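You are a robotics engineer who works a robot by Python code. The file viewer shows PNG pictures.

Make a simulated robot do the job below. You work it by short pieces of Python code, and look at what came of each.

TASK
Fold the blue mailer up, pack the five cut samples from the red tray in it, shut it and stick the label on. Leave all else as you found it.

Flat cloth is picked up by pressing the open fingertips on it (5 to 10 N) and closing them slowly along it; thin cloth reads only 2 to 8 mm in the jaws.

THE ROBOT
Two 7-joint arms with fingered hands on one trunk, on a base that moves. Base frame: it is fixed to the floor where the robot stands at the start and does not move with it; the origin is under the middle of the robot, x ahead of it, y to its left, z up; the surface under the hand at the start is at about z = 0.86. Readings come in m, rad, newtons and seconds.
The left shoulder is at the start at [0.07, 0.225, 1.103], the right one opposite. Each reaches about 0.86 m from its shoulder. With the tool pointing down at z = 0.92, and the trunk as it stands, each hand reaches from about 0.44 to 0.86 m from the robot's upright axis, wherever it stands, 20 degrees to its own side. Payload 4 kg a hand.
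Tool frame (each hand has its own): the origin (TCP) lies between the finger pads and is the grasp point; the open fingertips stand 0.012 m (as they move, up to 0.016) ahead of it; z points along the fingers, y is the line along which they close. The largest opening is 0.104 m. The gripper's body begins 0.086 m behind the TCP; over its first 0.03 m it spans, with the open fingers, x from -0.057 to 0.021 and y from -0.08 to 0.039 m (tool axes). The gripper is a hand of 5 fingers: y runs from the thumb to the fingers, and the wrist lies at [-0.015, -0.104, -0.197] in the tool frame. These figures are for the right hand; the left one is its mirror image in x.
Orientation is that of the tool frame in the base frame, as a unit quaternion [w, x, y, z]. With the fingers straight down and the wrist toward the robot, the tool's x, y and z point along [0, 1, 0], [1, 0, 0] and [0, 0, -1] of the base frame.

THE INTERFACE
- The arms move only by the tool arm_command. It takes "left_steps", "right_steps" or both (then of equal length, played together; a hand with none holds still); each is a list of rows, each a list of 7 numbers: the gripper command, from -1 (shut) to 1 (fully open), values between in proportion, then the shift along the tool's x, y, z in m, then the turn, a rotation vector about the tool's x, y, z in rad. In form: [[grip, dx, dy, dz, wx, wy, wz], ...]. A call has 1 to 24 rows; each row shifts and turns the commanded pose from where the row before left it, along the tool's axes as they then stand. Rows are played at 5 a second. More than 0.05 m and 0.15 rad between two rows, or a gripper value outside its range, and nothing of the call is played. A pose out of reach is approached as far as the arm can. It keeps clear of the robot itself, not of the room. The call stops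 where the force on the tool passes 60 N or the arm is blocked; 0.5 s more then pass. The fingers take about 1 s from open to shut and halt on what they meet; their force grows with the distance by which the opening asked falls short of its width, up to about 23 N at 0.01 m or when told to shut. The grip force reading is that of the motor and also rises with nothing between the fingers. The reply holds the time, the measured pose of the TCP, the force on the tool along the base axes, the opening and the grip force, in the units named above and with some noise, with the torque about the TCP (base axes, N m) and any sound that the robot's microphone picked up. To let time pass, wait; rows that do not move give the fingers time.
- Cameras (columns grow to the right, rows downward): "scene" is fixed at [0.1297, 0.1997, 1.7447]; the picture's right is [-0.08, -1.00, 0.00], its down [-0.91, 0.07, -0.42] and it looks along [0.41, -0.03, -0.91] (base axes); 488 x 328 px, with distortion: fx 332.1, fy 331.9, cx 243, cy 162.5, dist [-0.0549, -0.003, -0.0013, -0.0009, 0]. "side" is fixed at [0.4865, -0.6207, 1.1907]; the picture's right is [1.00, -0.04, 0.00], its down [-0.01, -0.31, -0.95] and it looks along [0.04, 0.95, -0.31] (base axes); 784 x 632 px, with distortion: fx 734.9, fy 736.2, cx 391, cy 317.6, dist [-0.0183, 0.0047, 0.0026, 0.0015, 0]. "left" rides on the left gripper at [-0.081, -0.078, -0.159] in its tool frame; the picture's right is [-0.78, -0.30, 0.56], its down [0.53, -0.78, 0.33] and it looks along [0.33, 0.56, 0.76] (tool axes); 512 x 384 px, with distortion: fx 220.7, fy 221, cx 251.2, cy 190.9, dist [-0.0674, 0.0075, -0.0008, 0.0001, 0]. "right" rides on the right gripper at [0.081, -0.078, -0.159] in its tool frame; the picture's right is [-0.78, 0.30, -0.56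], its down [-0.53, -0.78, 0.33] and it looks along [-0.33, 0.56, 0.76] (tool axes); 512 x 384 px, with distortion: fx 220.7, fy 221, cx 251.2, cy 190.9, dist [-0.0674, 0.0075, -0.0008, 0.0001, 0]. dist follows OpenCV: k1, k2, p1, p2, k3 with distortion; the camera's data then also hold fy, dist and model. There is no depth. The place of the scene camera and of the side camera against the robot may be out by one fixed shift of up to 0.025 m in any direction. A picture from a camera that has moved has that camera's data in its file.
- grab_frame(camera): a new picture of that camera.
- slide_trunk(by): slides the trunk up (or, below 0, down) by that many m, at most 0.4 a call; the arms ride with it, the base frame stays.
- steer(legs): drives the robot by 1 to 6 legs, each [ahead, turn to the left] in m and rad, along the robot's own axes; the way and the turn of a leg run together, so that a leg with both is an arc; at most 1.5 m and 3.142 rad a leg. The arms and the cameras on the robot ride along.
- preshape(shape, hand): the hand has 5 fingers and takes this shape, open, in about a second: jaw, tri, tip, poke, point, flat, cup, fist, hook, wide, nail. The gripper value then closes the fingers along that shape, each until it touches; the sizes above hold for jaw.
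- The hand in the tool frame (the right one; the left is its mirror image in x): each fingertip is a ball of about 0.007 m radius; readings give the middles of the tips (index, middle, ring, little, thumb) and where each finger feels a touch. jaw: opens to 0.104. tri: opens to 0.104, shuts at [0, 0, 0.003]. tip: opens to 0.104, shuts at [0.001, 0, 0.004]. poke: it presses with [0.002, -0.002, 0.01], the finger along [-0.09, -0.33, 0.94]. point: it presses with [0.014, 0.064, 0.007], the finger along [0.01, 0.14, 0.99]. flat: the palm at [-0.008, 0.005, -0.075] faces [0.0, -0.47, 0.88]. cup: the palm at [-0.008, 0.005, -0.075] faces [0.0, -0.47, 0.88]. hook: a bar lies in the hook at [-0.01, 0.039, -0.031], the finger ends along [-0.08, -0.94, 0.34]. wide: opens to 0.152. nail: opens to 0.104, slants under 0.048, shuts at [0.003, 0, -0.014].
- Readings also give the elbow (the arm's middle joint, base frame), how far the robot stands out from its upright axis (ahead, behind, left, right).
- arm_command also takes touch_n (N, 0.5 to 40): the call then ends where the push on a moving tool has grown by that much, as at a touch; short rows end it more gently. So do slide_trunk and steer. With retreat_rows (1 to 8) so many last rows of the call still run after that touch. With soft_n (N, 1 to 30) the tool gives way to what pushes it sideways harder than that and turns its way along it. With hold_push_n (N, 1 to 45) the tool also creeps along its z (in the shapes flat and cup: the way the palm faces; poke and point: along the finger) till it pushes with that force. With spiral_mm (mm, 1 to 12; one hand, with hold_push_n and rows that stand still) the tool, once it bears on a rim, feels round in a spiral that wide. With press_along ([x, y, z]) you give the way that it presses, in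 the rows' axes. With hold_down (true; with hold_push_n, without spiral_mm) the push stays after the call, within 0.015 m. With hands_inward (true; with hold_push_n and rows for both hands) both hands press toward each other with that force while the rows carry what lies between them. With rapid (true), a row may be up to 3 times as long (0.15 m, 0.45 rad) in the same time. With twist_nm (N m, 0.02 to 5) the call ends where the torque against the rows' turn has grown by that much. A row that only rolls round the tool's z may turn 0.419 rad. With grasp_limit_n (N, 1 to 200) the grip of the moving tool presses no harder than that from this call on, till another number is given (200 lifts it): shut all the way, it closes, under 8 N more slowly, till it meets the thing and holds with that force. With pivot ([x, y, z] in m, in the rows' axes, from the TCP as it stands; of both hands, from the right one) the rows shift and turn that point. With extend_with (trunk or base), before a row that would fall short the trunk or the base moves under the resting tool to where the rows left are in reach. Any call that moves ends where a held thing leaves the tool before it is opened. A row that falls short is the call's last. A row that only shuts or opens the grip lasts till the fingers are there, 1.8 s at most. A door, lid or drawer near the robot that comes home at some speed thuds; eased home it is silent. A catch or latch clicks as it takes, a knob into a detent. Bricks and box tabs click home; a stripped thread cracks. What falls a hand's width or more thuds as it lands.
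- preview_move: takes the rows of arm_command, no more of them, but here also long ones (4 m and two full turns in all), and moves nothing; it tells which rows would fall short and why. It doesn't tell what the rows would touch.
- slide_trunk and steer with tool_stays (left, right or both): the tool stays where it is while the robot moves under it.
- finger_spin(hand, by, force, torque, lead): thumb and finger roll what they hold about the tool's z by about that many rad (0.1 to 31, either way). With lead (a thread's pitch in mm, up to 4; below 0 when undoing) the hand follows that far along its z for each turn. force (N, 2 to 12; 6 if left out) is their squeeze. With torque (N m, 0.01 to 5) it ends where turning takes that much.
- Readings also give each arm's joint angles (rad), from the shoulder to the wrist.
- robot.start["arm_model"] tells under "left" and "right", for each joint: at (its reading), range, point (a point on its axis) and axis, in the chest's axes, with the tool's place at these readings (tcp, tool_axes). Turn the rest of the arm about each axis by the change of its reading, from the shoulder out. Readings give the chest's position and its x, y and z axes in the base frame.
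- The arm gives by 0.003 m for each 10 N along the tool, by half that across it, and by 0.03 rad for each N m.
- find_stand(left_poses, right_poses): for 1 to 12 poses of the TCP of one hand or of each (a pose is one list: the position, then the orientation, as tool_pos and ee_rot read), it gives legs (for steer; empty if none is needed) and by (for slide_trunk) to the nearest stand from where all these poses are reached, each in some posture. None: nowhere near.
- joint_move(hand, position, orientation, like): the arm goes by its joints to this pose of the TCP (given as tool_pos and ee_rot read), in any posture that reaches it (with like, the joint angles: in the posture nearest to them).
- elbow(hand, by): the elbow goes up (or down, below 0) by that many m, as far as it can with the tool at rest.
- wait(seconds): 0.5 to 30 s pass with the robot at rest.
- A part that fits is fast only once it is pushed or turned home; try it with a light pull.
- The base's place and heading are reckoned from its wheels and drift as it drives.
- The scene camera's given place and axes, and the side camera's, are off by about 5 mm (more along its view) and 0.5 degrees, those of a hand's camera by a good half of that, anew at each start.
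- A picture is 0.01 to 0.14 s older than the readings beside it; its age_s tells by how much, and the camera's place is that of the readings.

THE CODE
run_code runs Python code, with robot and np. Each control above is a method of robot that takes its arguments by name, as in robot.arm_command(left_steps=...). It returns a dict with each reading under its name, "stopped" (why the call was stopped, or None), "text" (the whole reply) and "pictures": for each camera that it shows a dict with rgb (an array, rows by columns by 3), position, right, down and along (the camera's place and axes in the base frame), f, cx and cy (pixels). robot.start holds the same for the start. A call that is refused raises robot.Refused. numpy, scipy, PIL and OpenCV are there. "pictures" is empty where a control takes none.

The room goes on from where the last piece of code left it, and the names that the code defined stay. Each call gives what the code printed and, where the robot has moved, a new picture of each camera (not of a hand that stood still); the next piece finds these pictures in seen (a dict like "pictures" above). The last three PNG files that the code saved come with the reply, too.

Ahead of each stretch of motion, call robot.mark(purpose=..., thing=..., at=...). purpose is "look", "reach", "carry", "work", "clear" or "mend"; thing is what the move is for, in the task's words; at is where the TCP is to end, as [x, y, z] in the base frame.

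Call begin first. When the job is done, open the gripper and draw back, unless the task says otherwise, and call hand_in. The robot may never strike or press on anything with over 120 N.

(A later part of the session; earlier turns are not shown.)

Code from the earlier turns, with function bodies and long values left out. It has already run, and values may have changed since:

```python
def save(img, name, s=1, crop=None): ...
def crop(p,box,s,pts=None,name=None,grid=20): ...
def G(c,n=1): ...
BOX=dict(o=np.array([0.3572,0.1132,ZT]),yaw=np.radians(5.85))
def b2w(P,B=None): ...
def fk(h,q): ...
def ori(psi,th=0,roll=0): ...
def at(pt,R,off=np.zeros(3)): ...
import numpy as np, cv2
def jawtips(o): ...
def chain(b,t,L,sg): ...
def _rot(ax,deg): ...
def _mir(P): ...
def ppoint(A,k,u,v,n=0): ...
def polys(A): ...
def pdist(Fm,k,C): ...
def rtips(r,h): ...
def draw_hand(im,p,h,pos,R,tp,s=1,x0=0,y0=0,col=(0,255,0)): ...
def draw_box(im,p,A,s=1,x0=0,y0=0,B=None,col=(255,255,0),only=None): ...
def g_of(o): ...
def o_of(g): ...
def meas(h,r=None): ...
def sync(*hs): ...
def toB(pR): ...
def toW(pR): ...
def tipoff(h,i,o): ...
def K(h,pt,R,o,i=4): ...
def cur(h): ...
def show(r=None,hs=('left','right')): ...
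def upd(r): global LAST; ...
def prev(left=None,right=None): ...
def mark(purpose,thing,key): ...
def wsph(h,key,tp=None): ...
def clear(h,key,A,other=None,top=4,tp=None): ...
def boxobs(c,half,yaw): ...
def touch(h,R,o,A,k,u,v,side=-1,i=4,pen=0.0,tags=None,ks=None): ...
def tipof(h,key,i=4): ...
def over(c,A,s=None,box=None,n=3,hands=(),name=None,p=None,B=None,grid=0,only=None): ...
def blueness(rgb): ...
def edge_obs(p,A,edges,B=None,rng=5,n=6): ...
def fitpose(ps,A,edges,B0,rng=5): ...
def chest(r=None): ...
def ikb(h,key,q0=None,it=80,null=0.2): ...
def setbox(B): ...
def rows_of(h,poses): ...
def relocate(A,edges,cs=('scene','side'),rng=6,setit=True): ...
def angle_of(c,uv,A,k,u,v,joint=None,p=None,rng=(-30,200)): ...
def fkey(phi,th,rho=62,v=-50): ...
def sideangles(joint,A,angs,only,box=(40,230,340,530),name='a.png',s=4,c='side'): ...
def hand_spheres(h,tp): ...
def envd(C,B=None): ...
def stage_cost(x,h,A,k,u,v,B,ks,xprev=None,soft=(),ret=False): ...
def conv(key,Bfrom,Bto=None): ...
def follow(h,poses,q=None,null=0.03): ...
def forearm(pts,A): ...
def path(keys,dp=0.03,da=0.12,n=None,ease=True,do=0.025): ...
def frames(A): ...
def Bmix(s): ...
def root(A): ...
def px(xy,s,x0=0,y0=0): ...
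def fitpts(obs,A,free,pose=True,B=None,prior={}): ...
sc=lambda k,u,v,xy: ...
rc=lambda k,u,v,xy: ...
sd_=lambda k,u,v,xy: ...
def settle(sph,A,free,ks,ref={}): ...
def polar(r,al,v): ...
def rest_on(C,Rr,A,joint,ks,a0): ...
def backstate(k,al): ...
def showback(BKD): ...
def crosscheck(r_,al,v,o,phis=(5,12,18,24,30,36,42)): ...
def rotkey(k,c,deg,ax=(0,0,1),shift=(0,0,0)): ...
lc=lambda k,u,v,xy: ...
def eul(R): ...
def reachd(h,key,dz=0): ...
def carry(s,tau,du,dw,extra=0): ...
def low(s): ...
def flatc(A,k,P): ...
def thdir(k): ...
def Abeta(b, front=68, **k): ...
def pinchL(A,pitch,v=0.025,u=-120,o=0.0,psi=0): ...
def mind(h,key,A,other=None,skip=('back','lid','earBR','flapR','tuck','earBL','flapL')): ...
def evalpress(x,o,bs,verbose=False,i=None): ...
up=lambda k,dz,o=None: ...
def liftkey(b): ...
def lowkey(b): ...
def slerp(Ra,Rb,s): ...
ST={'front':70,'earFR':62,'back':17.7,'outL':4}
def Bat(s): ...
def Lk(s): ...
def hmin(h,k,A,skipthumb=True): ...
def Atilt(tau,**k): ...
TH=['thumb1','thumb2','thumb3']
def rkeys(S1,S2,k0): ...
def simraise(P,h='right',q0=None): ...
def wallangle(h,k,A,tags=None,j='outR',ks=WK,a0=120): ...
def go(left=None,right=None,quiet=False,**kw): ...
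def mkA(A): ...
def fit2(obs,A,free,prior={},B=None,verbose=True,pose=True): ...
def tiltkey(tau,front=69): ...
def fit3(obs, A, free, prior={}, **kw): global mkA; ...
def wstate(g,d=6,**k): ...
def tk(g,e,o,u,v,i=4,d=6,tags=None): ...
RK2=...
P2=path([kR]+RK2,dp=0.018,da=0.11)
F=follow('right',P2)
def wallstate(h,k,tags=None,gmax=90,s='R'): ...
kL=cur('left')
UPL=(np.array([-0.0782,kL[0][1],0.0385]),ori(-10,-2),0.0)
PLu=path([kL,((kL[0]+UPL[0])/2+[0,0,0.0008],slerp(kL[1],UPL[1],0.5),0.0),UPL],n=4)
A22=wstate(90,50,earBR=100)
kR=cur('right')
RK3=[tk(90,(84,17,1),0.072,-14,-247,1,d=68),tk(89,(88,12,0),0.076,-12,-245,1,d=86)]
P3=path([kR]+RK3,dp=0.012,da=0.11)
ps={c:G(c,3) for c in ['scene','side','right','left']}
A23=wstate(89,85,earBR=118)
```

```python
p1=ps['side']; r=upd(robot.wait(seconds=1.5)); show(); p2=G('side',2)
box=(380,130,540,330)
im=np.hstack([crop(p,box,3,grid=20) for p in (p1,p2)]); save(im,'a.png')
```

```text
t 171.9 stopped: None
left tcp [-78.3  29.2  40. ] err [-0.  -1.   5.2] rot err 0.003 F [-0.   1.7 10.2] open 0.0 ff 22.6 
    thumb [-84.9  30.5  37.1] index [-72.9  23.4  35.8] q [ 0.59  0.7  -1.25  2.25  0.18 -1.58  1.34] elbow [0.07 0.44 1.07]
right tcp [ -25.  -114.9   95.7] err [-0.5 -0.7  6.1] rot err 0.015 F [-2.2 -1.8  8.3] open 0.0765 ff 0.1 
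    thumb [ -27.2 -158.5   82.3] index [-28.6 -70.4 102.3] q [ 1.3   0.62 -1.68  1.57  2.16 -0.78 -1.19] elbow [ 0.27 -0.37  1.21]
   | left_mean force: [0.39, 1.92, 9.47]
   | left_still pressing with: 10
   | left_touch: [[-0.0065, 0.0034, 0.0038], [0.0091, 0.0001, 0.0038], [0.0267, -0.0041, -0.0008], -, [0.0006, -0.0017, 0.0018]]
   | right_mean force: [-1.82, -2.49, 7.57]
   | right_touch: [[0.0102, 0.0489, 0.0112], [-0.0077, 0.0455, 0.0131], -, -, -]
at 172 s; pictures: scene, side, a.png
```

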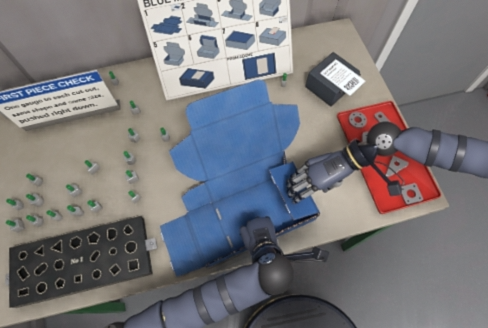

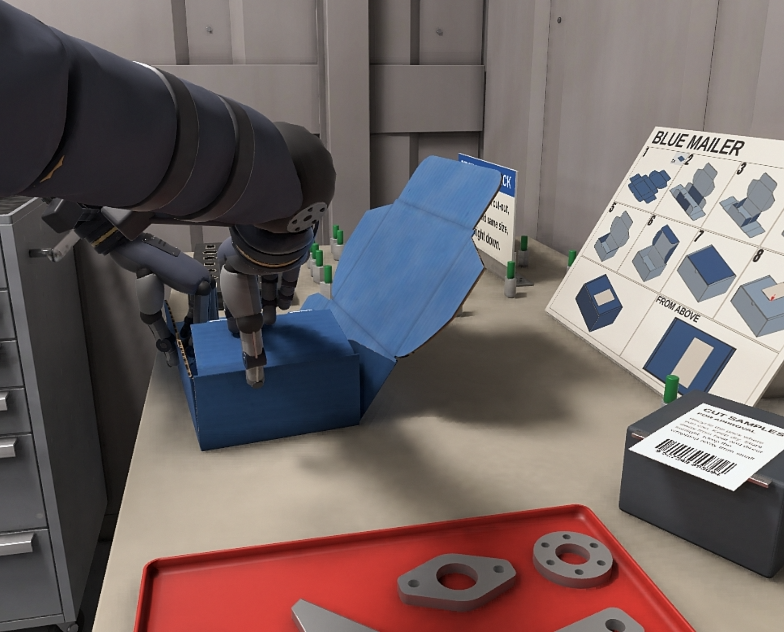

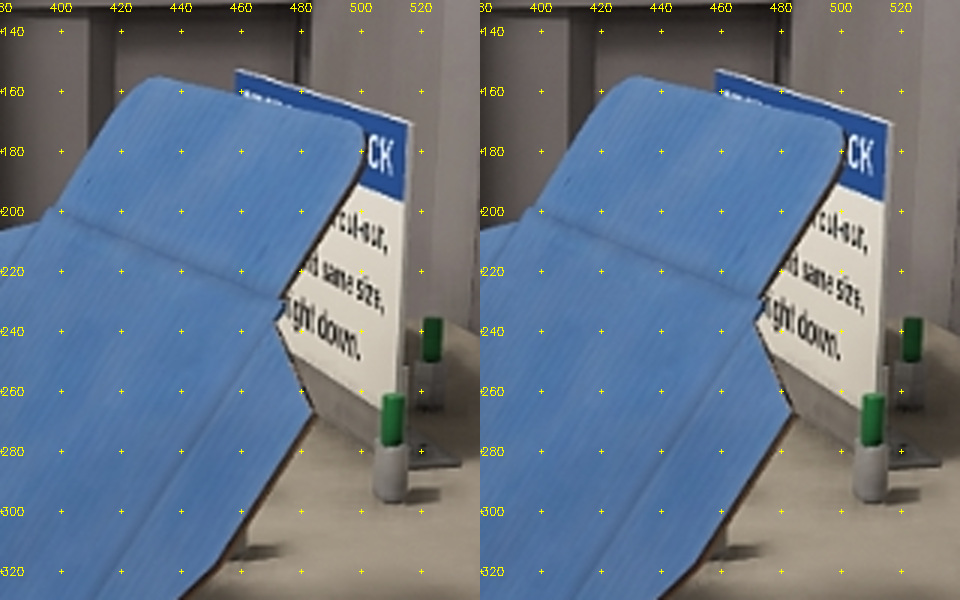

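```python
ST.update(back=54,front=78,earBR=108,earFR=92,outR=90,topR=38,inR=38)
kL=cur('left'); mR=toB(meas('right'))+(0.076,)
def lidst(al,fl=0): return {**ST,'back':al,'lid':1+fl}
print('B: thumb behind the tuck')
for e in [(-25,40,-53),(-35,35,-45),(-20,30,-40)]:
    ks=[touch('left',ori(*e),0.104,lidst(al,fl),'tuck',325,68,side=-1,i=4,tags=TH,ks=['tuck','lid','flapL']) for al,fl in [(54,0),(66,2),(78,4),(90,6)]]
    P=path([kL,(np.array([-0.07,0.07,0.16]),slerp(kL[1],ks[0][1],0.3),0.08),(ks[0][0]+[-0.06,0.11,0.04],slerp(kL[1],ks[0][1],0.9),0.104)]+ks,dp=0.035); F=follow('left',P)
    print(e,len(P),'max err',max(f[1] for f in F))
    for k,(al,fl) in zip(ks,[(54,0),(66,2),(78,4),(90,6)]):
        j=np.argmin([np.linalg.norm(p[0]-k[0]) for p in P]); print('  ',al,np.round(tipof('left',k)*1e3),np.round(F[j][0],2),clear('left',k,lidst(al,fl),mR,top=4))
print('A: fingers over the top edge')
for psi,pit,o in [(-15,15,0.07),(-25,25,0.07),(-15,30,0.05)]:
    ks=[]
    for al,fl in [(54,0),(66,2),(78,4),(90,6)]:
        A=lidst(al,fl); p=ppoint(A,'tuck',366,20); ks.append(K('left',p+[0.009,0,-0.014],ori(psi,pit,0),o,1))
    P=path([kL,(np.array([-0.07,0.04,0.16]),slerp(kL[1],ks[0][1],0.3),o),(ks[0][0]+[-0.04,0,0.05],ks[0][1],o)]+ks,dp=0.035); F=follow('left',P)
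    print((psi,pit,o),len(P),'max err',max(f[1] for f in F))
    for k,(al,fl) in zip(ks,[(54,0),(66,2),(78,4),(90,6)]):
        j=len(P)-1-np.argmin([np.linalg.norm(p[0]-k[0]) for p in P[::-1]]); print('  ',al,np.round(tipof('left',k,1)*1e3),np.round(F[j][0],2),clear('left',k,lidst(al,fl),mR,top=4))
```

```text
B: thumb behind the tuck
(-25, 40, -53) 25 max err 0.06650284107354774
   54 [242.  68. 188.] [ 0.9   0.78 -0.98  1.25  1.86 -0.1   0.18] tuck/thumb2 -0 tuck/thumb3 9 lid/thumb3 27 lid/thumb2 32
   66 [188.  68. 224.] [ 1.4   1.01 -1.75  1.59  2.26  0.26  0.19] tuck/thumb2 -0 tuck/thumb3 5 lid/thumb3 22 lid/thumb2 33
   78 [128.  68. 245.] [ 1.57  1.14 -1.94  1.88  2.48  0.4  -0.01] tuck/thumb2 -0 tuck/thumb3 3 lid/thumb3 18 lid/thumb2 33
   90 [ 66.  68. 249.] [ 1.6   1.23 -2.    2.07  2.55  0.49 -0.12] tuck/thumb3 -0 tuck/thumb2 1 lid/thumb3 18 lid/thumb2 33
(-35, 35, -45) 24 max err 0.03979743298558913
   54 [240.  68. 190.] [ 0.91  0.63 -0.71  1.04  1.93 -0.55 -0.25] tuck/thumb2 -0 tuck/thumb3 8 lid/thumb3 24 lid/thumb2 36
   66 [184.  68. 226.] [ 0.88  0.83 -0.83  1.4   1.77 -0.41  0.13] tuck/thumb2 -0 tuck/thumb3 3 lid/thumb3 19 lid/thumb2 36
   78 [124.  68. 245.] [ 0.88  1.04 -0.94  1.73  1.46 -0.29  0.59] tuck/thumb3 -0 tuck/thumb2 2 lid/thumb3 17 lid/thumb2 36
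   90 [ 67.  68. 249.] [ 0.76  1.14 -0.87  1.94  1.1  -0.28  0.98] tuck/thumb3 -0 tuck/thumb2 7 lid/thumb3 18 lid/thumb2 36
(-20, 30, -40) 25 max err 0.05815453023252666
   54 [248.  68. 185.] [ 0.97  0.75 -0.95  1.27  1.22 -0.34  0.62] tuck/thumb1 -0 tuck/thumb3 14 lid/thumb3 32 lid/thumb2 38
   66 [191.  68. 223.] [ 0.87  0.87 -0.84  1.6   0.9  -0.47  0.99] tuck/thumb2 -0 tuck/thumb3 7 lid/thumb3 24 lid/thumb2 37
   78 [127.  68. 245.] [ 0.73  0.98 -0.73  1.89  0.72 -0.58  1.22] tuck/thumb2 -0 tuck/thumb3 2 lid/thumb3 18 lid/thumb2 37
   90 [ 66.  68. 249.] [ 0.6   1.06 -0.65  2.08  0.6  -0.64  1.37] tuck/thumb3 -0 tuck/thumb2 3 lid/thumb3 18 lid/thumb2 37
A: fingers over the top edge
(-15, 15, 0.07) 21 max err 5.61498681990581e-16
   54 [253.  20. 223.] [ 1.17  0.65 -1.12  1.67  0.58 -1.19  0.91] tuck/index3 -3 tuck/index2 -2 lid/thumb3 32 lid/thumb2 51
   66 [193.  20. 256.] [ 1.17  0.7  -1.11  1.84  0.58 -1.3   0.98] tuck/index3 -3 tuck/index2 -2 lid/thumb3 48 lid/index2 64
   78 [128.  20. 273.] [ 1.14  0.75 -1.08  2.1   0.59 -1.49  1.09] tuck/index3 -3 tuck/index2 -2 lid/index3 47 lid/index2 63
   90 [ 60.  20. 275.] [ 1.2   0.77 -1.16  2.35  0.58 -1.65  1.27] tuck/index3 -6 tuck/index2 -2 lid/middle3 44 lid/middle2 61
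(-25, 25, 0.07) 21 max err 0.013537955110928007
   54 [253.  20. 223.] [ 1.03  0.76 -1.06  1.74  0.5  -0.89  0.81] tuck/index3 -7 tuck/index2 -5 lid/thumb3 18 lid/thumb2 37
   66 [193.  20. 256.] [ 1.01  0.81 -1.04  1.91  0.48 -1.    0.88] tuck/index3 -7 tuck/index2 -5 lid/thumb3 35 lid/thumb2 54
   78 [128.  20. 273.] [ 1.    0.87 -1.03  2.17  0.48 -1.22  1.  ] tuck/index3 -8 tuck/index2 -4 lid/index3 47 lid/index2 63
   90 [ 60.  20. 275.] [ 0.95  0.91 -1.03  2.43  0.38 -1.36  1.11] tuck/index3 -8 tuck/index2 -4 lid/middle3 44 lid/middle2 62
(-15, 30, 0.05) 21 max err 0.016687891753679643
   54 [253.  20. 223.] [ 1.03  0.69 -1.1   1.76  0.21 -1.03  1.09] tuck/index3 -4 tuck/index2 -3 lid/thumb3 5 lid/thumb2 27
   66 [193.  20. 256.] [ 1.02  0.73 -1.1   1.91  0.2  -1.14  1.12] tuck/index3 -5 tuck/index2 -3 lid/thumb3 22 lid/thumb2 43
   78 [128.  20. 273.] [ 1.01  0.78 -1.09  2.18  0.26 -1.39  1.17] tuck/index3 -5 tuck/index2 -4 lid/thumb3 37 lid/thumb2 58
   90 [ 60.  20. 275.] [ 0.96  0.78 -1.13  2.42  0.13 -1.58  1.24] tuck/index3 -6 tuck/index2 -4 lid/middle3 44 lid/middle2 62
at 172 s; pictures: none, as the robot has not moved
```

```python
RL=ori(-8,12,0); oL=0.07
def hook(al,fl,gap=0.0095,ov=0.017):
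    A={**lidst(al,fl),'tuck':fl/3}; p=ppoint(A,'tuck',366,22); return K('left',p+[gap,0,-ov],RL,oL,1)
hk=[hook(54,0,0.013,0.014),hook(62,2),hook(72,4),hook(82,5.5),hook(89.5,6.5)]
top=ppoint(lidst(54),'tuck',366,22)
k1=(kL[0]+[-0.001,0,0.012],kL[1],0.04); k2=(np.array([-0.074,0.034,0.105]),slerp(kL[1],RL,0.3),0.062)
k3=K('left',[0.10,0.024,0.225],slerp(kL[1],RL,0.8),oL,1); k4=K('left',top+[0.006,0,0.026],RL,oL,1)
PA=[k1]+path([k1,k2,k3,k4,hk[0]],dp=0.042); PB=path(hk,dp=0.03); print(len(PA),len(PB))
for k in PA: print(np.round(tipof('left',k,1)*1e3),clear('left',k,ST,mR,top=3))
for k,(al,fl) in zip(hk,[(54,0),(62,2),(72,4),(82,5.5),(89.5,6.5)]): print(al,np.round(tipof('left',k,1)*1e3),clear('left',k,{**lidst(al,fl),'tuck':fl/3},mR,top=4),'| R',clear('right',mR,{**lidst(al,fl),'earBR':95},top=5))
prev(left=PA+PB)
```

```text
13 8
[-51.  36.  42.] front/thumb3 11 front/thumb2 13 base/middle3 29
[-46.  38.  62.] front/thumb3 10 front/thumb2 19 base/middle3 49
[-34.  39. 103.] front/thumb3 27 front/thumb2 48 inR/index3 61
[-16.  36. 140.] front/thumb3 55 other:middle1/index2 68 inR/index3 70
[ 13.  32. 170.] other:middle1/index3 73 front/thumb3 83 inR/index3 86
[ 45.  28. 195.] other:ring1/index3 88 inR/index3 103 front/thumb3 114
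[ 80.  25. 215.] other:middle1/thumb3 94 lid/ring3 111 lid/middle2 115
[116.  24. 231.] lid/ring3 90 tuck/ring3 90 tuck/middle2 94
[154.  23. 243.] tuck/ring3 65 lid/middle3 68 tuck/middle2 70
[193.  22. 253.] tuck/ring3 39 tuck/middle2 44 lid/middle3 61
[232.  22. 261.] tuck/middle3 15 tuck/middle2 31 lid/middle3 75
[255.  22. 243.] tuck/index3 4 tuck/index2 18 lid/thumb3 47
[257.  22. 223.] tuck/index3 4 tuck/index2 5 lid/thumb3 32
54 [257.  22. 223.] tuck/index3 4 tuck/index2 5 lid/thumb3 32 lid/thumb2 52 | R inR/middle3 -1 inR/middle2 15 outR/thumb3 33 topR/thumb3 33 earFR/thumb3 38
62 [211.  22. 245.] tuck/index2 0 tuck/index3 1 lid/thumb3 46 lid/index2 64 | R inR/middle3 -1 inR/middle2 15 outR/thumb3 33 topR/thumb3 33 earFR/thumb3 38
72 [156.  22. 265.] tuck/index2 0 tuck/index3 0 lid/index3 46 lid/index2 62 | R inR/middle3 -1 inR/middle2 15 outR/thumb3 33 topR/thumb3 33 earFR/thumb3 38
82 [100.  22. 273.] tuck/index3 -1 tuck/index2 0 lid/middle3 42 lid/index2 60 | R inR/middle3 -1 inR/middle2 15 outR/thumb3 33 topR/thumb3 33 earFR/thumb3 38
89.5 [ 58.  22. 271.] tuck/index3 -4 tuck/index2 -0 lid/middle3 40 lid/middle2 58 | R inR/middle3 -1 inR/middle2 15 flapR/palm 22 outR/thumb3 33 lid/palm 33
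every row is in reach
left fingertips at the last pose, as now bent (base frame): [[0.378, 0.157, 1.125], [0.373, 0.171, 1.124], [0.367, 0.188, 1.127], [0.363, 0.203, 1.139], [0.365, 0.16, 1.123]]
at 172 s; pictures: scene, side
```

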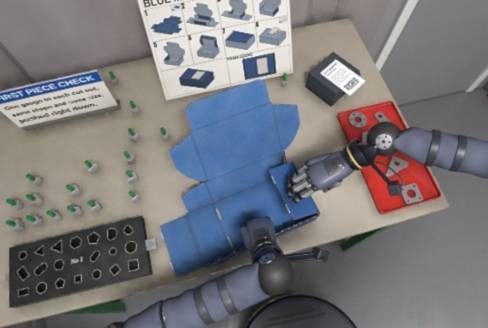

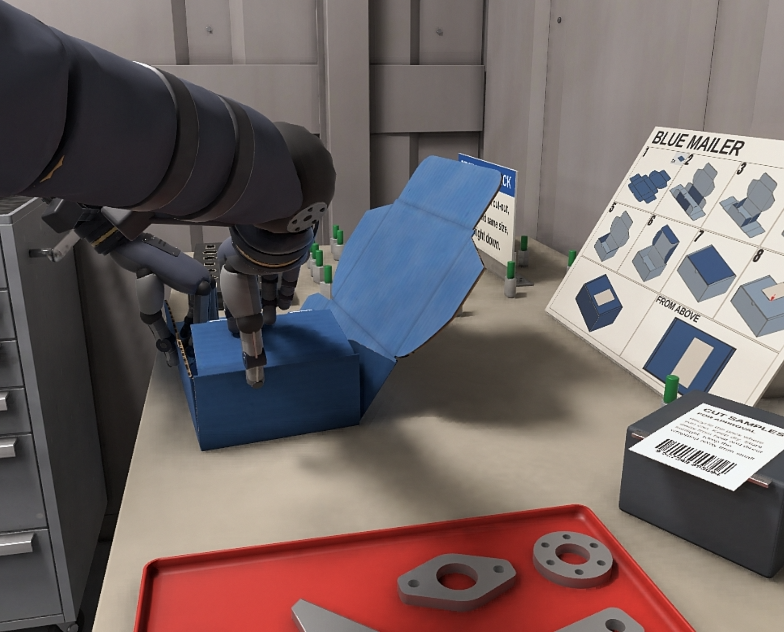

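```python
obs=[(p2,'tuck',348,-101.5,px((365+0,168),3,380,130)),(p2,'lid',299,-107,px((282,300),3,380,130)),(p2,'flapR',271,-171,px((314,413),3,380,130)),(p2,'lid',299,107,px((50,208),3,380,130))]
A_,_=fit2(obs,{**ST},['back'],pose=False)
mark('reach','blue mailer: top edge of the lid',PA[-1])
r=go(left=PA); sync('left'); show(hs=('right',))
ps={c:G(c,2) for c in ['scene','side','right','left']}
over('right',ST,name='a.png',p=ps['right'],only=['front','earFR','outR','inR','topR'])
over('left',ST,name='b.png',p=ps['left'],only=['lid','tuck','front'])
over('side',ST,2.4,(100,100,560,480),name='c.png',p=ps['side'],only=['front','earFR','lid','tuck','flapR','outR'])
```

```text
{'back': 54.3} o [0.36   0.1395 0.8603] yaw 17.19 res [-4.1  4.1 -0.9  3.2 -5.1  0.1  1.7  1.4]
t 175.1 stopped: None
left tcp [214.4  16.5 216.1] err [ 0.6 -0.4 -2.5] rot err 0.006 F [ 0.1 -0.9 -0.8] open 0.0716 ff 0.1 
    thumb [173.9  22.4 204.7] index [255.4   5.3 220.4] q [ 1.08  0.52 -0.96  1.58  0.47 -1.34  0.89] elbow [0.19 0.4  1.16]
   | right_touch: [-, [-0.0073, 0.0452, 0.0118], -, -, -]
   | left joints allow a turn about the tool's z of: [2.094, -1.92]
t 175.1 stopped: None
right tcp [ -25.2 -114.4   91.9] err [-0.7 -0.3  2.3] rot err 0.006 F [0.1 0.3 2.1] open 0.0754 ff 0.1 
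    thumb [ -27.4 -158.2   78.9] index [-28.6 -69.8  98. ] q [ 1.3   0.62 -1.69  1.57  2.15 -0.77 -1.18] elbow [ 0.27 -0.37  1.21]
   | right_touch: [-, [-0.0073, 0.0452, 0.0118], -, -, -]
   | left joints allow a turn about the tool's z of: [2.094, -1.92]
at 175 s; pictures: scene, right, left, side, a.png, b.png, c.png
```

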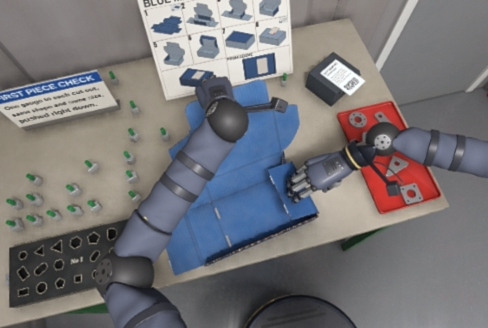

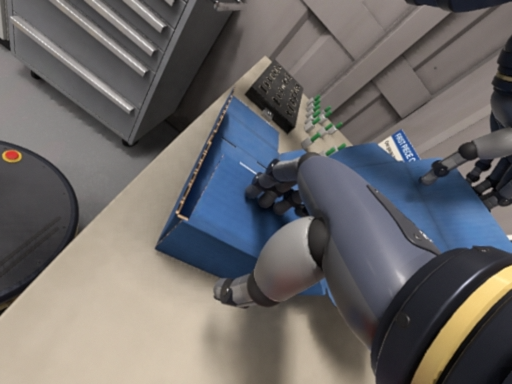

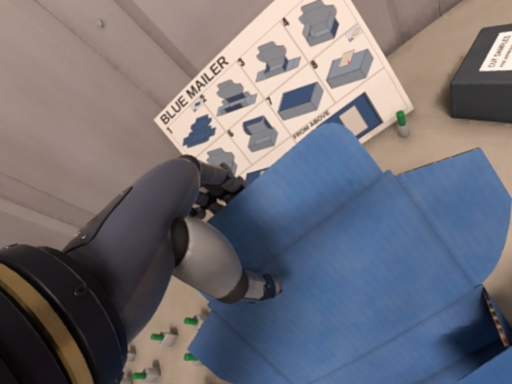

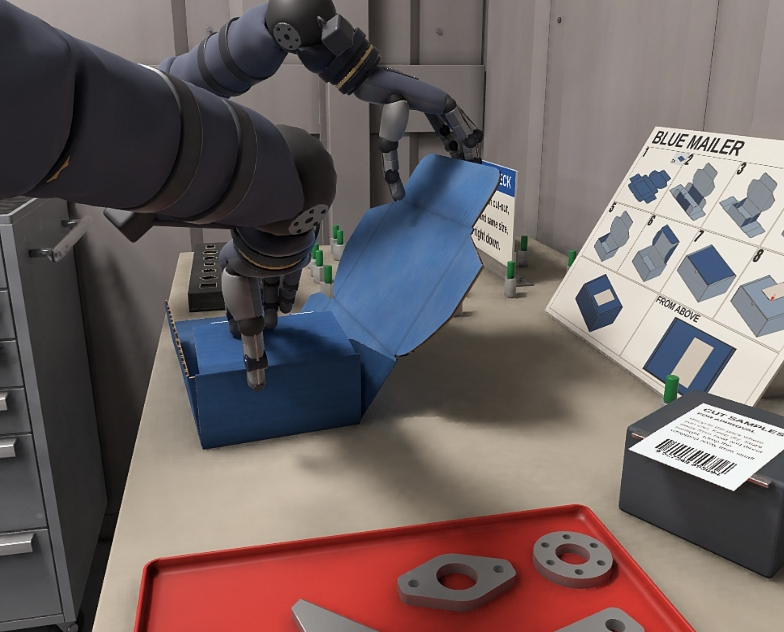

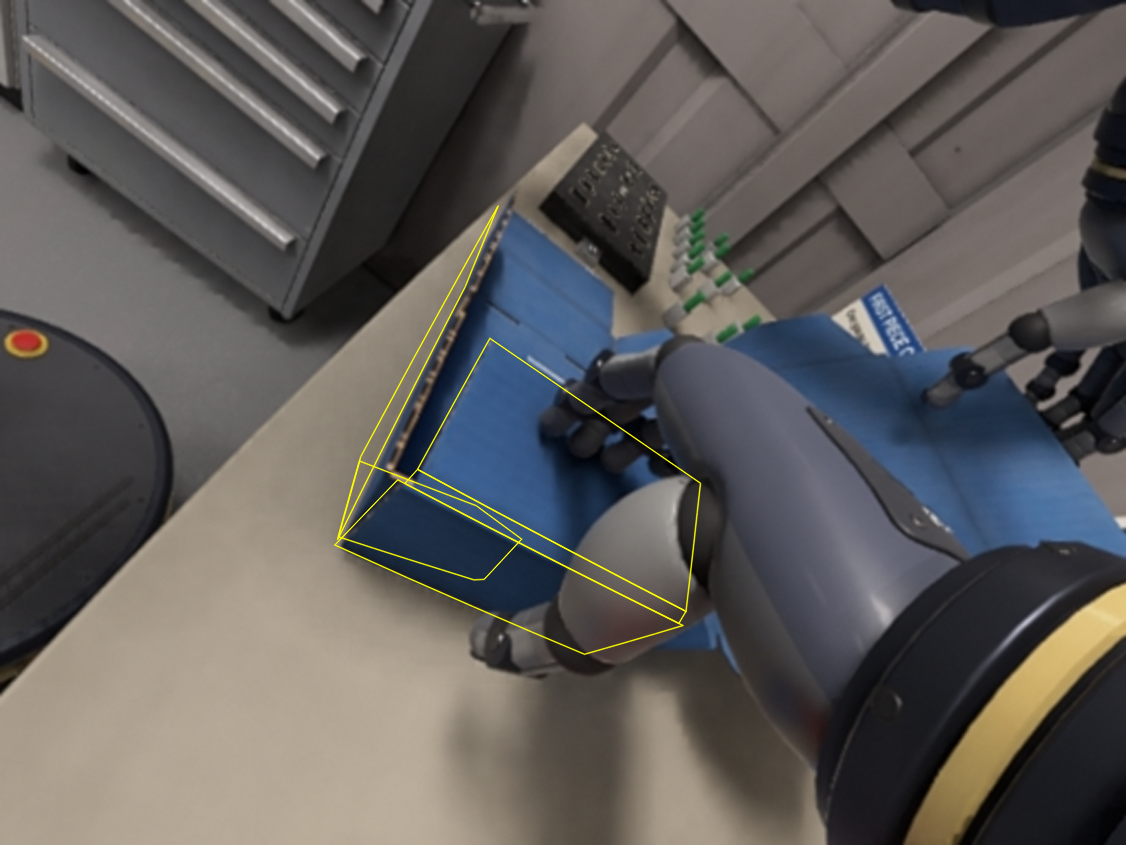

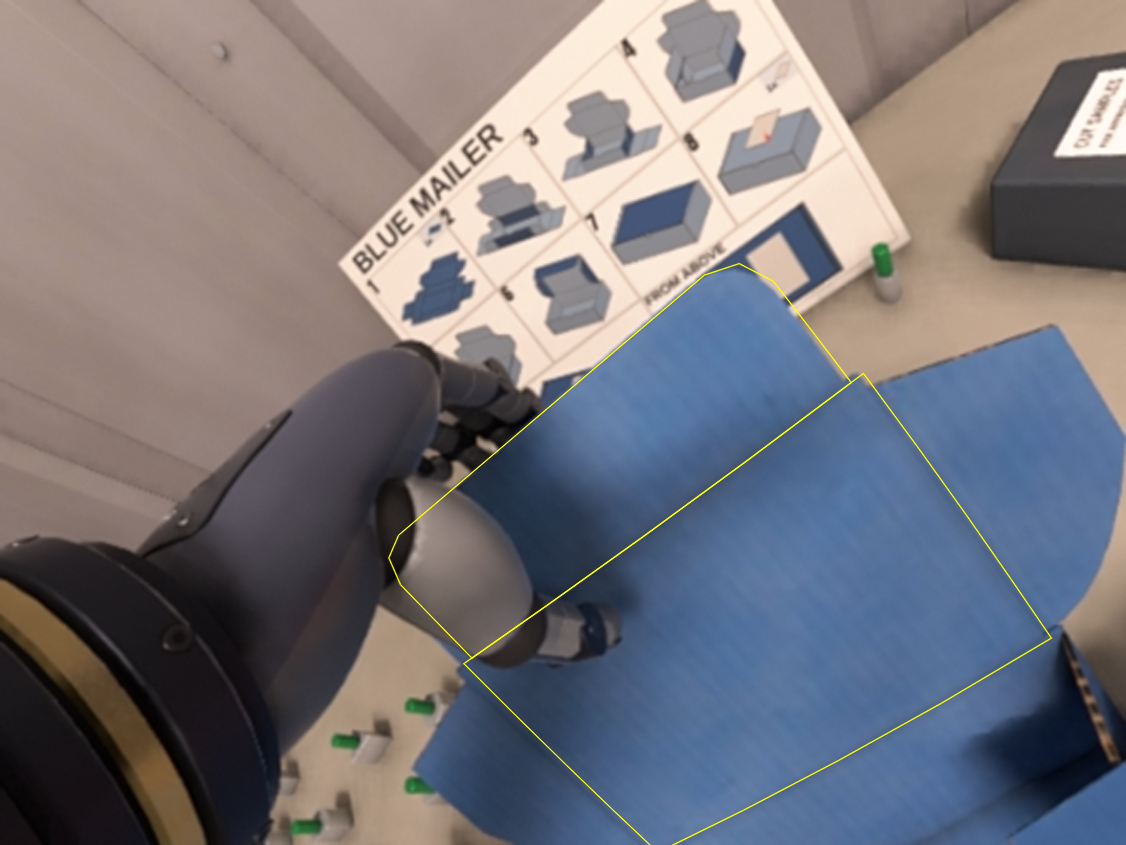

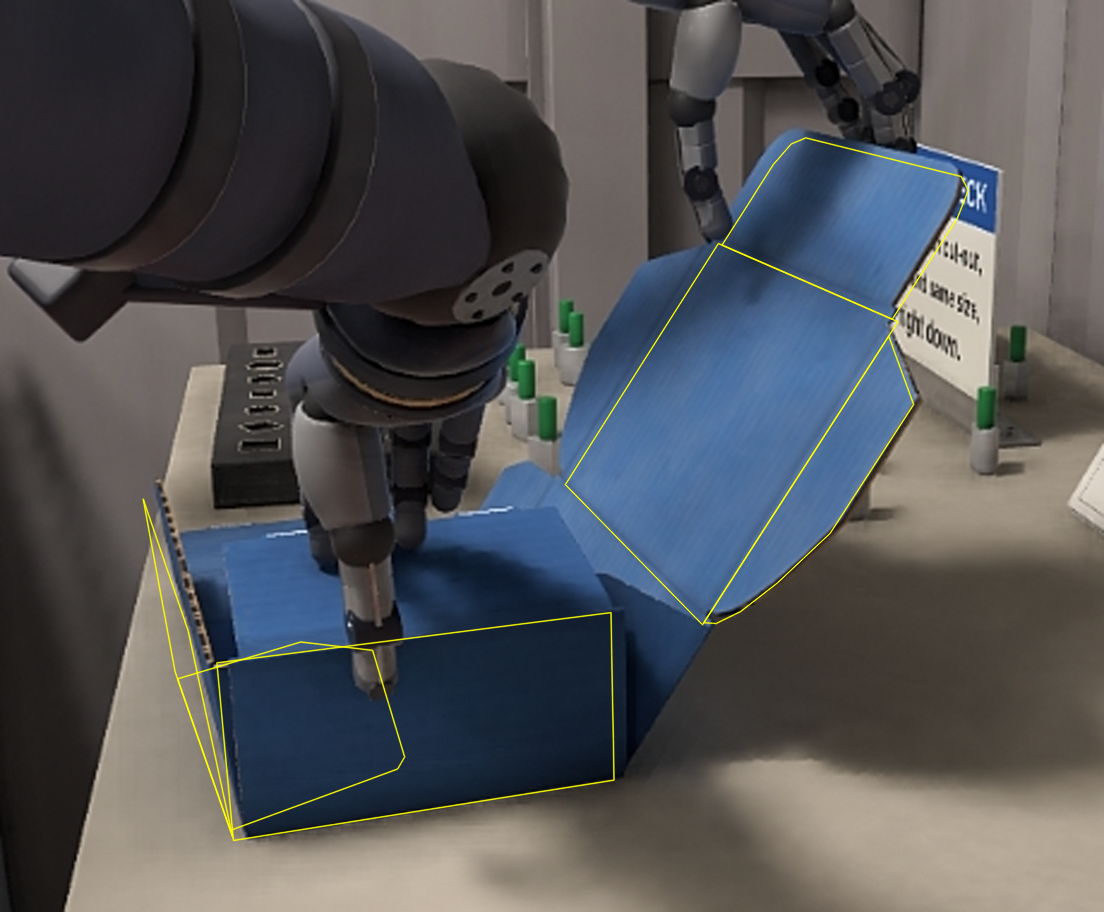

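```python
setbox(dict(o=b2w([0.0015,0.001,0]),yaw=BOX['yaw']+np.radians(0.5)))
hk=[cur('left'),hook(62,2),hook(72,4),hook(82,5.5),hook(89.5,6.5)]
PB=path(hk,dp=0.028); print(len(PB))
mark('work','blue mailer: draw the back wall upright by the lid',PB[-1])
r=go(left=PB); show(hs=('right',))
ps={c:G(c,2) for c in ['scene','side','right','left']}
ST.update(back=89,lid=7,tuck=2,front=87,earBR=92,topR=41,inR=41)
over('right',ST,name='a.png',p=ps['right'],only=['front','earFR','outR','inR','topR'])
over('scene',ST,4,(130,70,400,290),name='b.png',p=ps['scene'])
over('side',ST,2.4,(100,60,560,480),name='c.png',p=ps['side'],only=['front','earFR','lid','tuck','flapR','outR','back','inR'])
```

```text
9
t 177.2 stopped: None
left tcp [ 14.3  17.2 268.7] err [-1.   0.3  2.1] rot err 0.007 F [0.3 0.1 0.5] open 0.0717 ff 0.1 
    thumb [-26.2  23.2 257.5] index [ 56.1   5.2 273.8] q [ 1.03  0.59 -0.95  2.3   0.48 -1.92  1.19] elbow [0.17 0.42 1.15]
   | left_touch: [[-0.0069, 0.0377, 0.0034], -, -, -, -]
   | right_touch: [-, [-0.0069, 0.0462, 0.0118], -, -, -]
   | left joints allow a turn about the tool's z of: [4.363, -1.396]
t 177.2 stopped: None
right tcp [ -28.1 -115.6   91.6] err [-1.  -0.7  2. ] rot err 0.005 F [-0.3 -0.2  1.6] open 0.0757 ff 0.0 
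    thumb [ -30.7 -159.3   78.6] index [-31.1 -71.   97.8] q [ 1.3   0.62 -1.69  1.57  2.15 -0.77 -1.18] elbow [ 0.27 -0.37  1.21]
   | left_touch: [[-0.0069, 0.0377, 0.0034], -, -, -, -]
   | right_touch: [-, [-0.0069, 0.0462, 0.0118], -, -, -]
   | left joints allow a turn about the tool's z of: [4.363, -1.396]
at 177 s; pictures: scene, left, side, a.png, b.png, c.png
```

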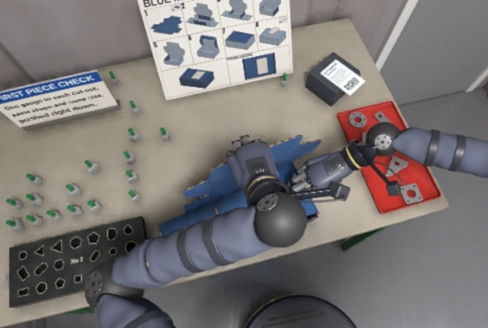

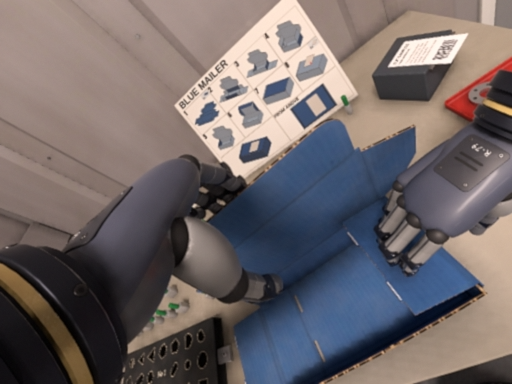

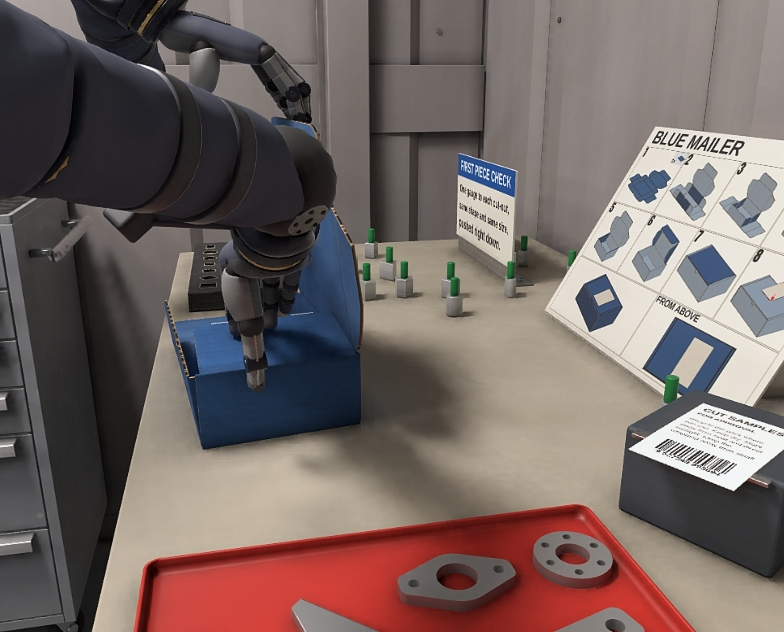

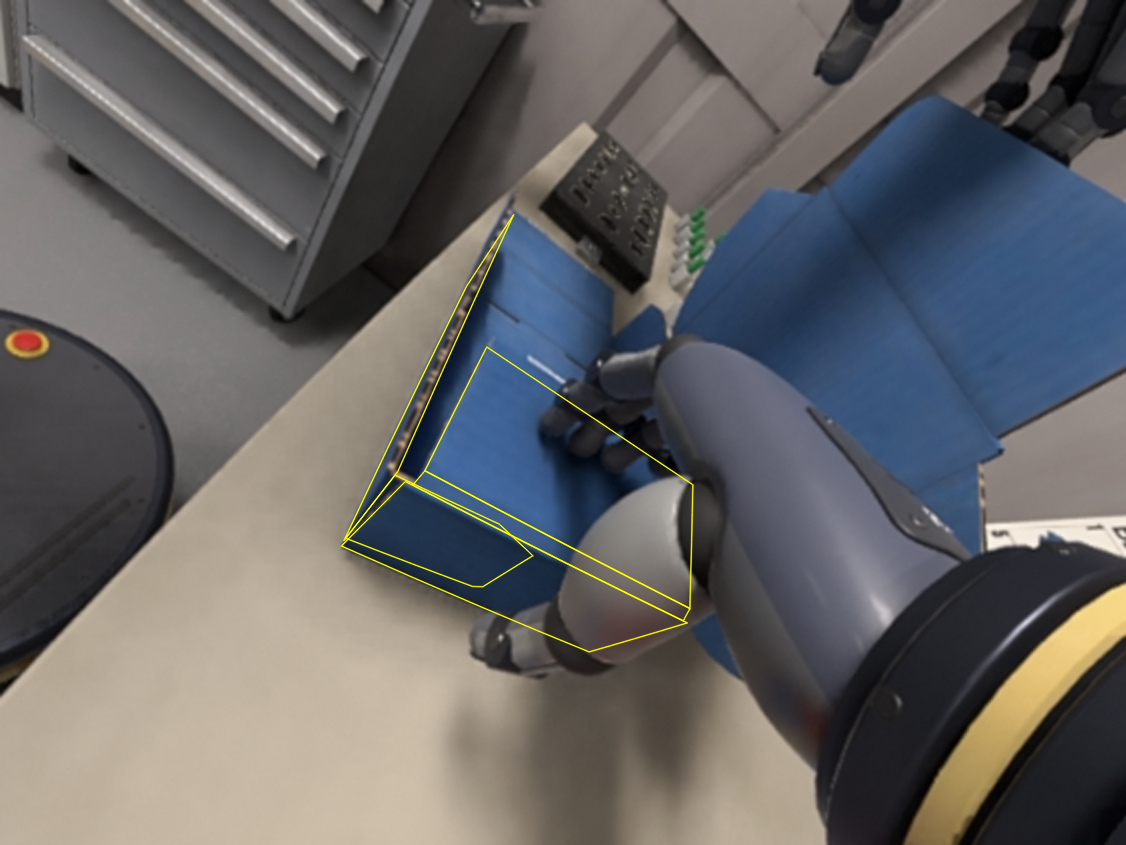

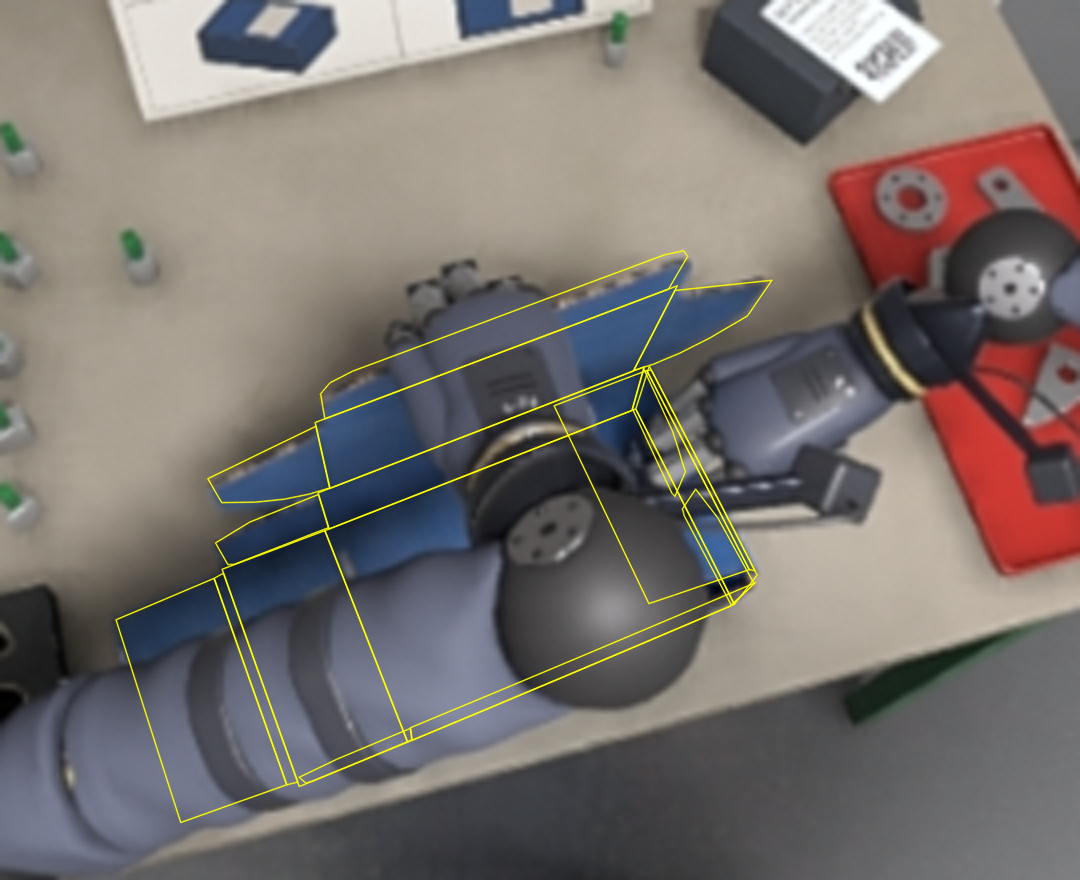

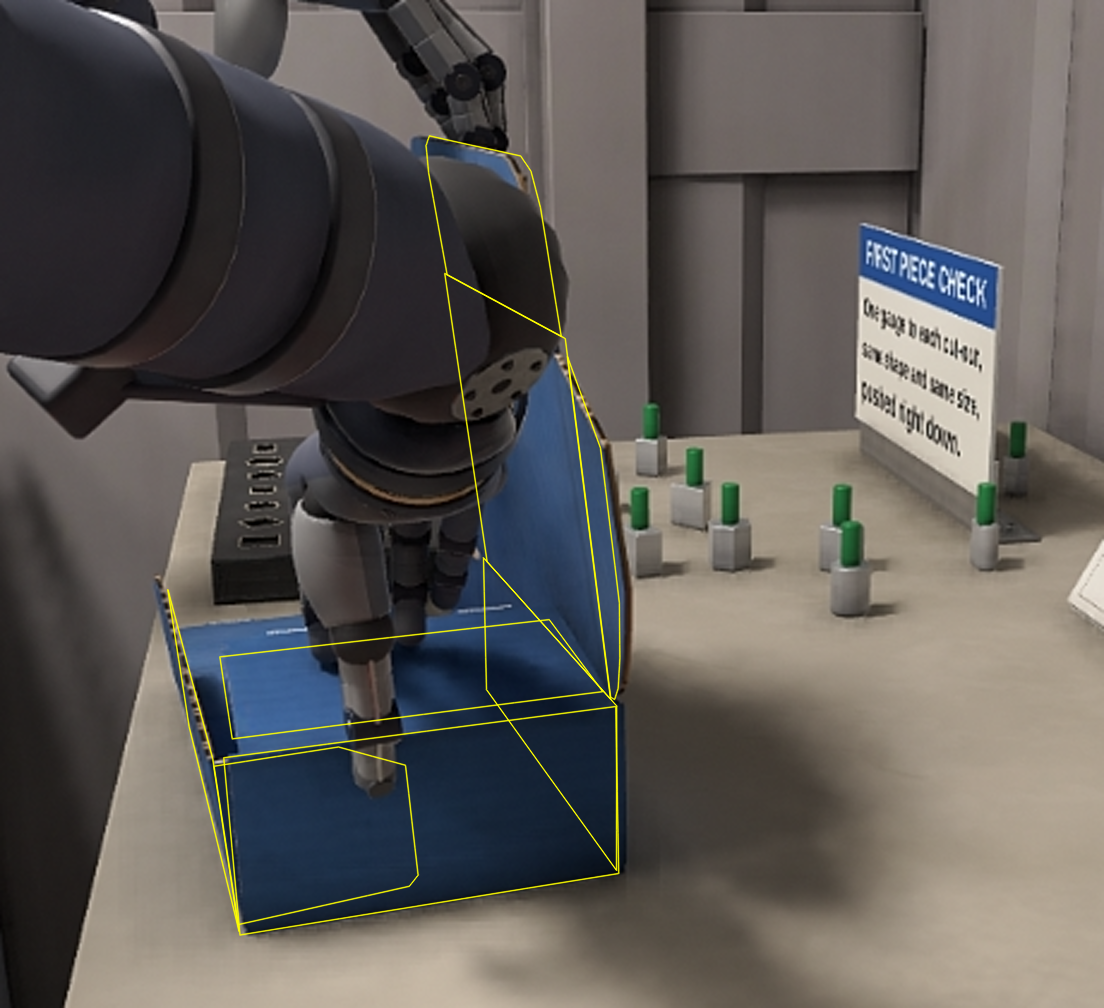

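```python
kR=cur('right'); ST.update(earBR=90,earFR=90,front=88)
def sq(d,pit,v=-244,gap=0.001,u=-8,h='right',psi=90):
    s='R' if h=='right' else 'L'; sg=1 if h=='right' else -1
    A={**ST,'out'+s:90,'top'+s:d/2,'in'+s:d/2}; o=0.04
    for it in range(5):
        k=touch(h,ori(psi*sg,pit,0),o,A,'in'+s,u,v*sg,side=-1,i=1,tags=['index3','middle3','ring3'],ks=['in'+s])
        o=max(0.0,o+(tipof(h,k)[1]*sg+0.1194+0.007+gap)/np.cos(np.radians(pit)))
    return k,A
SQ=[sq(102,7,-245,0.008),sq(122,3,-244,0.002),sq(142,1,-244,0.0005),sq(160,0,-244,0.0),sq(178,0,-244,0.0)]
for k,A in SQ: print(2*A['inR'],round(k[2],4),'tcp',np.round(k[0]*1e3,1),'middle',np.round(tipof('right',k,1)*1e3),'thumb',np.round(tipof('right',k)*1e3),clear('right',k,A,cur('left'),top=6))
END=(np.array([SQ[-1][0][0][0],-0.1145,SQ[-1][0][0][2]-0.0005]),SQ[-1][0][1],0.004)
P4=path([kR]+[k for k,A in SQ[:-1]]+[END],dp=0.011,da=0.1,do=0.011); print(len(P4))
for k in P4: print(np.round(k[0]*1e3,1),round(k[2],4))
prev(right=P4)
```

```text
102.0 0.0553 tcp [ -19.  -100.3   80. ] middle [ -8. -65.  80.] thumb [ -19. -134.   73.] inR/middle3 -0 outR/thumb3 8 topR/thumb3 9 earFR/thumb3 13 inR/middle2 17 flapR/palm 22
122.0 0.0455 tcp [-19.  -98.8  65. ] middle [ -8. -69.  63.] thumb [ -19. -128.   61.] inR/middle3 -0 outR/thumb3 2 earFR/thumb3 5 topR/thumb3 8 outR/thumb2 12 topR/thumb2 12
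142.0 0.0357 tcp [ -19.  -102.1   50.9] middle [ -8. -77.  47.] thumb [ -19. -127.   48.] inR/middle3 -0 outR/thumb3 0 earFR/thumb3 3 outR/thumb2 10 topR/thumb2 11 topR/thumb3 13
160.0 0.0244 tcp [ -19.  -107.2   41.2] middle [ -8. -88.  37.] thumb [ -19. -126.   38.] inR/middle3 -0 outR/thumb3 0 earFR/thumb3 3 outR/thumb2 10 inR/index2 12 earFR/thumb2 13
178.0 0.0112 tcp [ -19.  -113.8   34.8] middle [  -8. -101.   31.] thumb [ -19. -126.   32.] inR/middle3 -0 outR/thumb3 0 earFR/thumb3 3 earBR/ring3 6 inR/index2 8 outR/thumb2 10
9
[ -24.5 -110.5   88.6] 0.071
[ -20.  -102.7   83.9] 0.0607
[-19.  -99.5  75.2] 0.0514
[-19.  -98.8  64.9] 0.0453
[ -19.  -100.8   54.7] 0.0387
[ -19.  -104.7   45.1] 0.03
[ -19.  -109.1   38.8] 0.0196
[ -19.  -112.9   34.9] 0.0092
[ -19.  -114.5   34.3] 0.004
every row is in reach
right fingertips at the last pose, as now bent (base frame): [[0.359, 0.066, 0.892], [0.375, 0.071, 0.892], [0.391, 0.077, 0.896], [0.405, 0.082, 0.91], [0.392, -0.019, 0.893]]
at 177 s; pictures: scene, side
```

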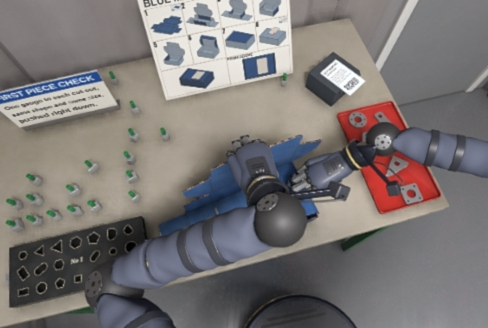

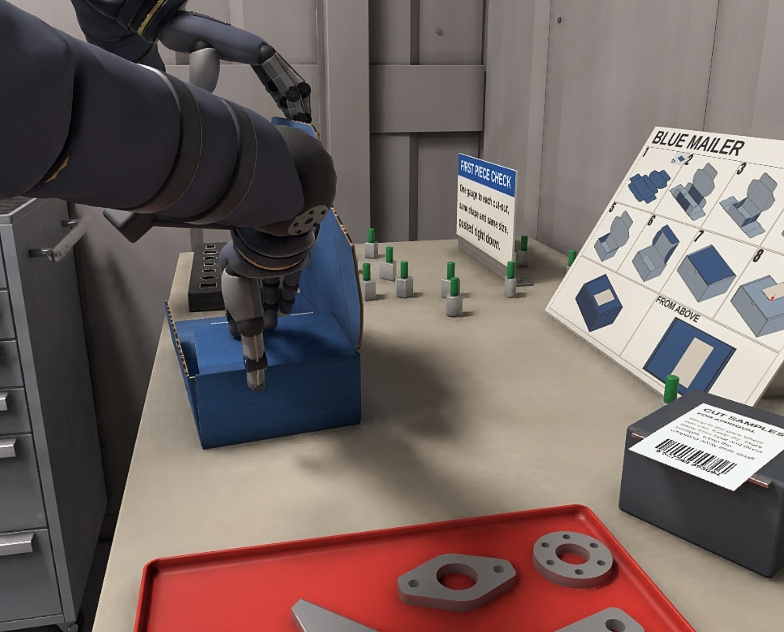

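```python
SQ=[sq(102,7,-245,0.008,psi=90),sq(122,3,-244,0.002,psi=91),sq(142,1,-244,0.0005,psi=93),sq(160,0,-244,0.0,psi=94),sq(178,0,-244,0.0,psi=95)]
e=SQ[-1][0]; print(np.round(e[0]*1e3,1),e[2])
END=(np.array([e[0][0],-0.1145,e[0][2]-0.0005]),e[1],0.005)
P4=path([kR]+[k for k,A in SQ[:-1]]+[END],dp=0.010,da=0.1,do=0.010)+[END]*2
mark('work','blue mailer: press the right inner wall out against the ears',END)
r=go(right=P4); show(hs=('left',))
ps={c:G(c,2) for c in ['scene','side','right','left']}
ST.update(topR=90,inR=90)
over('right',ST,name='a.png',p=ps['right'],only=['front','earFR','outR','inR','topR'])
over('left',None,5,(300,180,512,340),name='b.png',p=ps['left'])
over('side',ST,2.4,(100,60,560,480),name='c.png',p=ps['side'],only=['front','earFR','lid','tuck','flapR','outR','back'])
```

```text
[ -17.8 -113.5   34.9] 0.0118531376106829
t 180.1 stopped: None
right tcp [ -17.6 -114.7   36.2] err [ 0.2 -0.2  1.8] rot err 0.008 F [ 1.4 -1.7  2.6] open 0.0261 ff 12.8 
    thumb [ -16.9 -127.7   33. ] index [-25.4 -95.3  32.7] q [ 1.32  0.45 -1.79  1.41  2.03 -0.85 -1.18] elbow [ 0.29 -0.32  1.21]
   | left_mean force: [0.17, 0.05, 0.23]
   | right_mean force: [0.05, -0.56, 3.06]
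   | right_touch: [[0.0064, 0.0159, 0.0056], -, [-0.0277, 0.014, 0.0012], -, [0.0002, -0.0072, 0.0019]]
   | right joints allow a turn about the tool's z of: [0.524, -2.094]
t 180.1 stopped: None
left tcp [ 14.6  16.9 268.7] err [-0.6 -0.   2.1] rot err 0.011 F [0.9 0.3 1.1] open 0.0703 ff 0.0 
    thumb [-25.9  22.9 257.6] index [ 55.4   5.  273.9] q [ 1.04  0.59 -0.95  2.3   0.49 -1.92  1.19] elbow [0.17 0.42 1.15]
   | left_mean force: [0.17, 0.05, 0.23]
   | right_mean force: [0.05, -0.56, 3.06]
   | right_touch: [[0.0064, 0.0159, 0.0056], -, [-0.0277, 0.014, 0.0012], -, [0.0002, -0.0072, 0.0019]]
   | right joints allow a turn about the tool's z of: [0.524, -2.094]
at 180 s; pictures: scene, right, side, a.png, b.png, c.png
```

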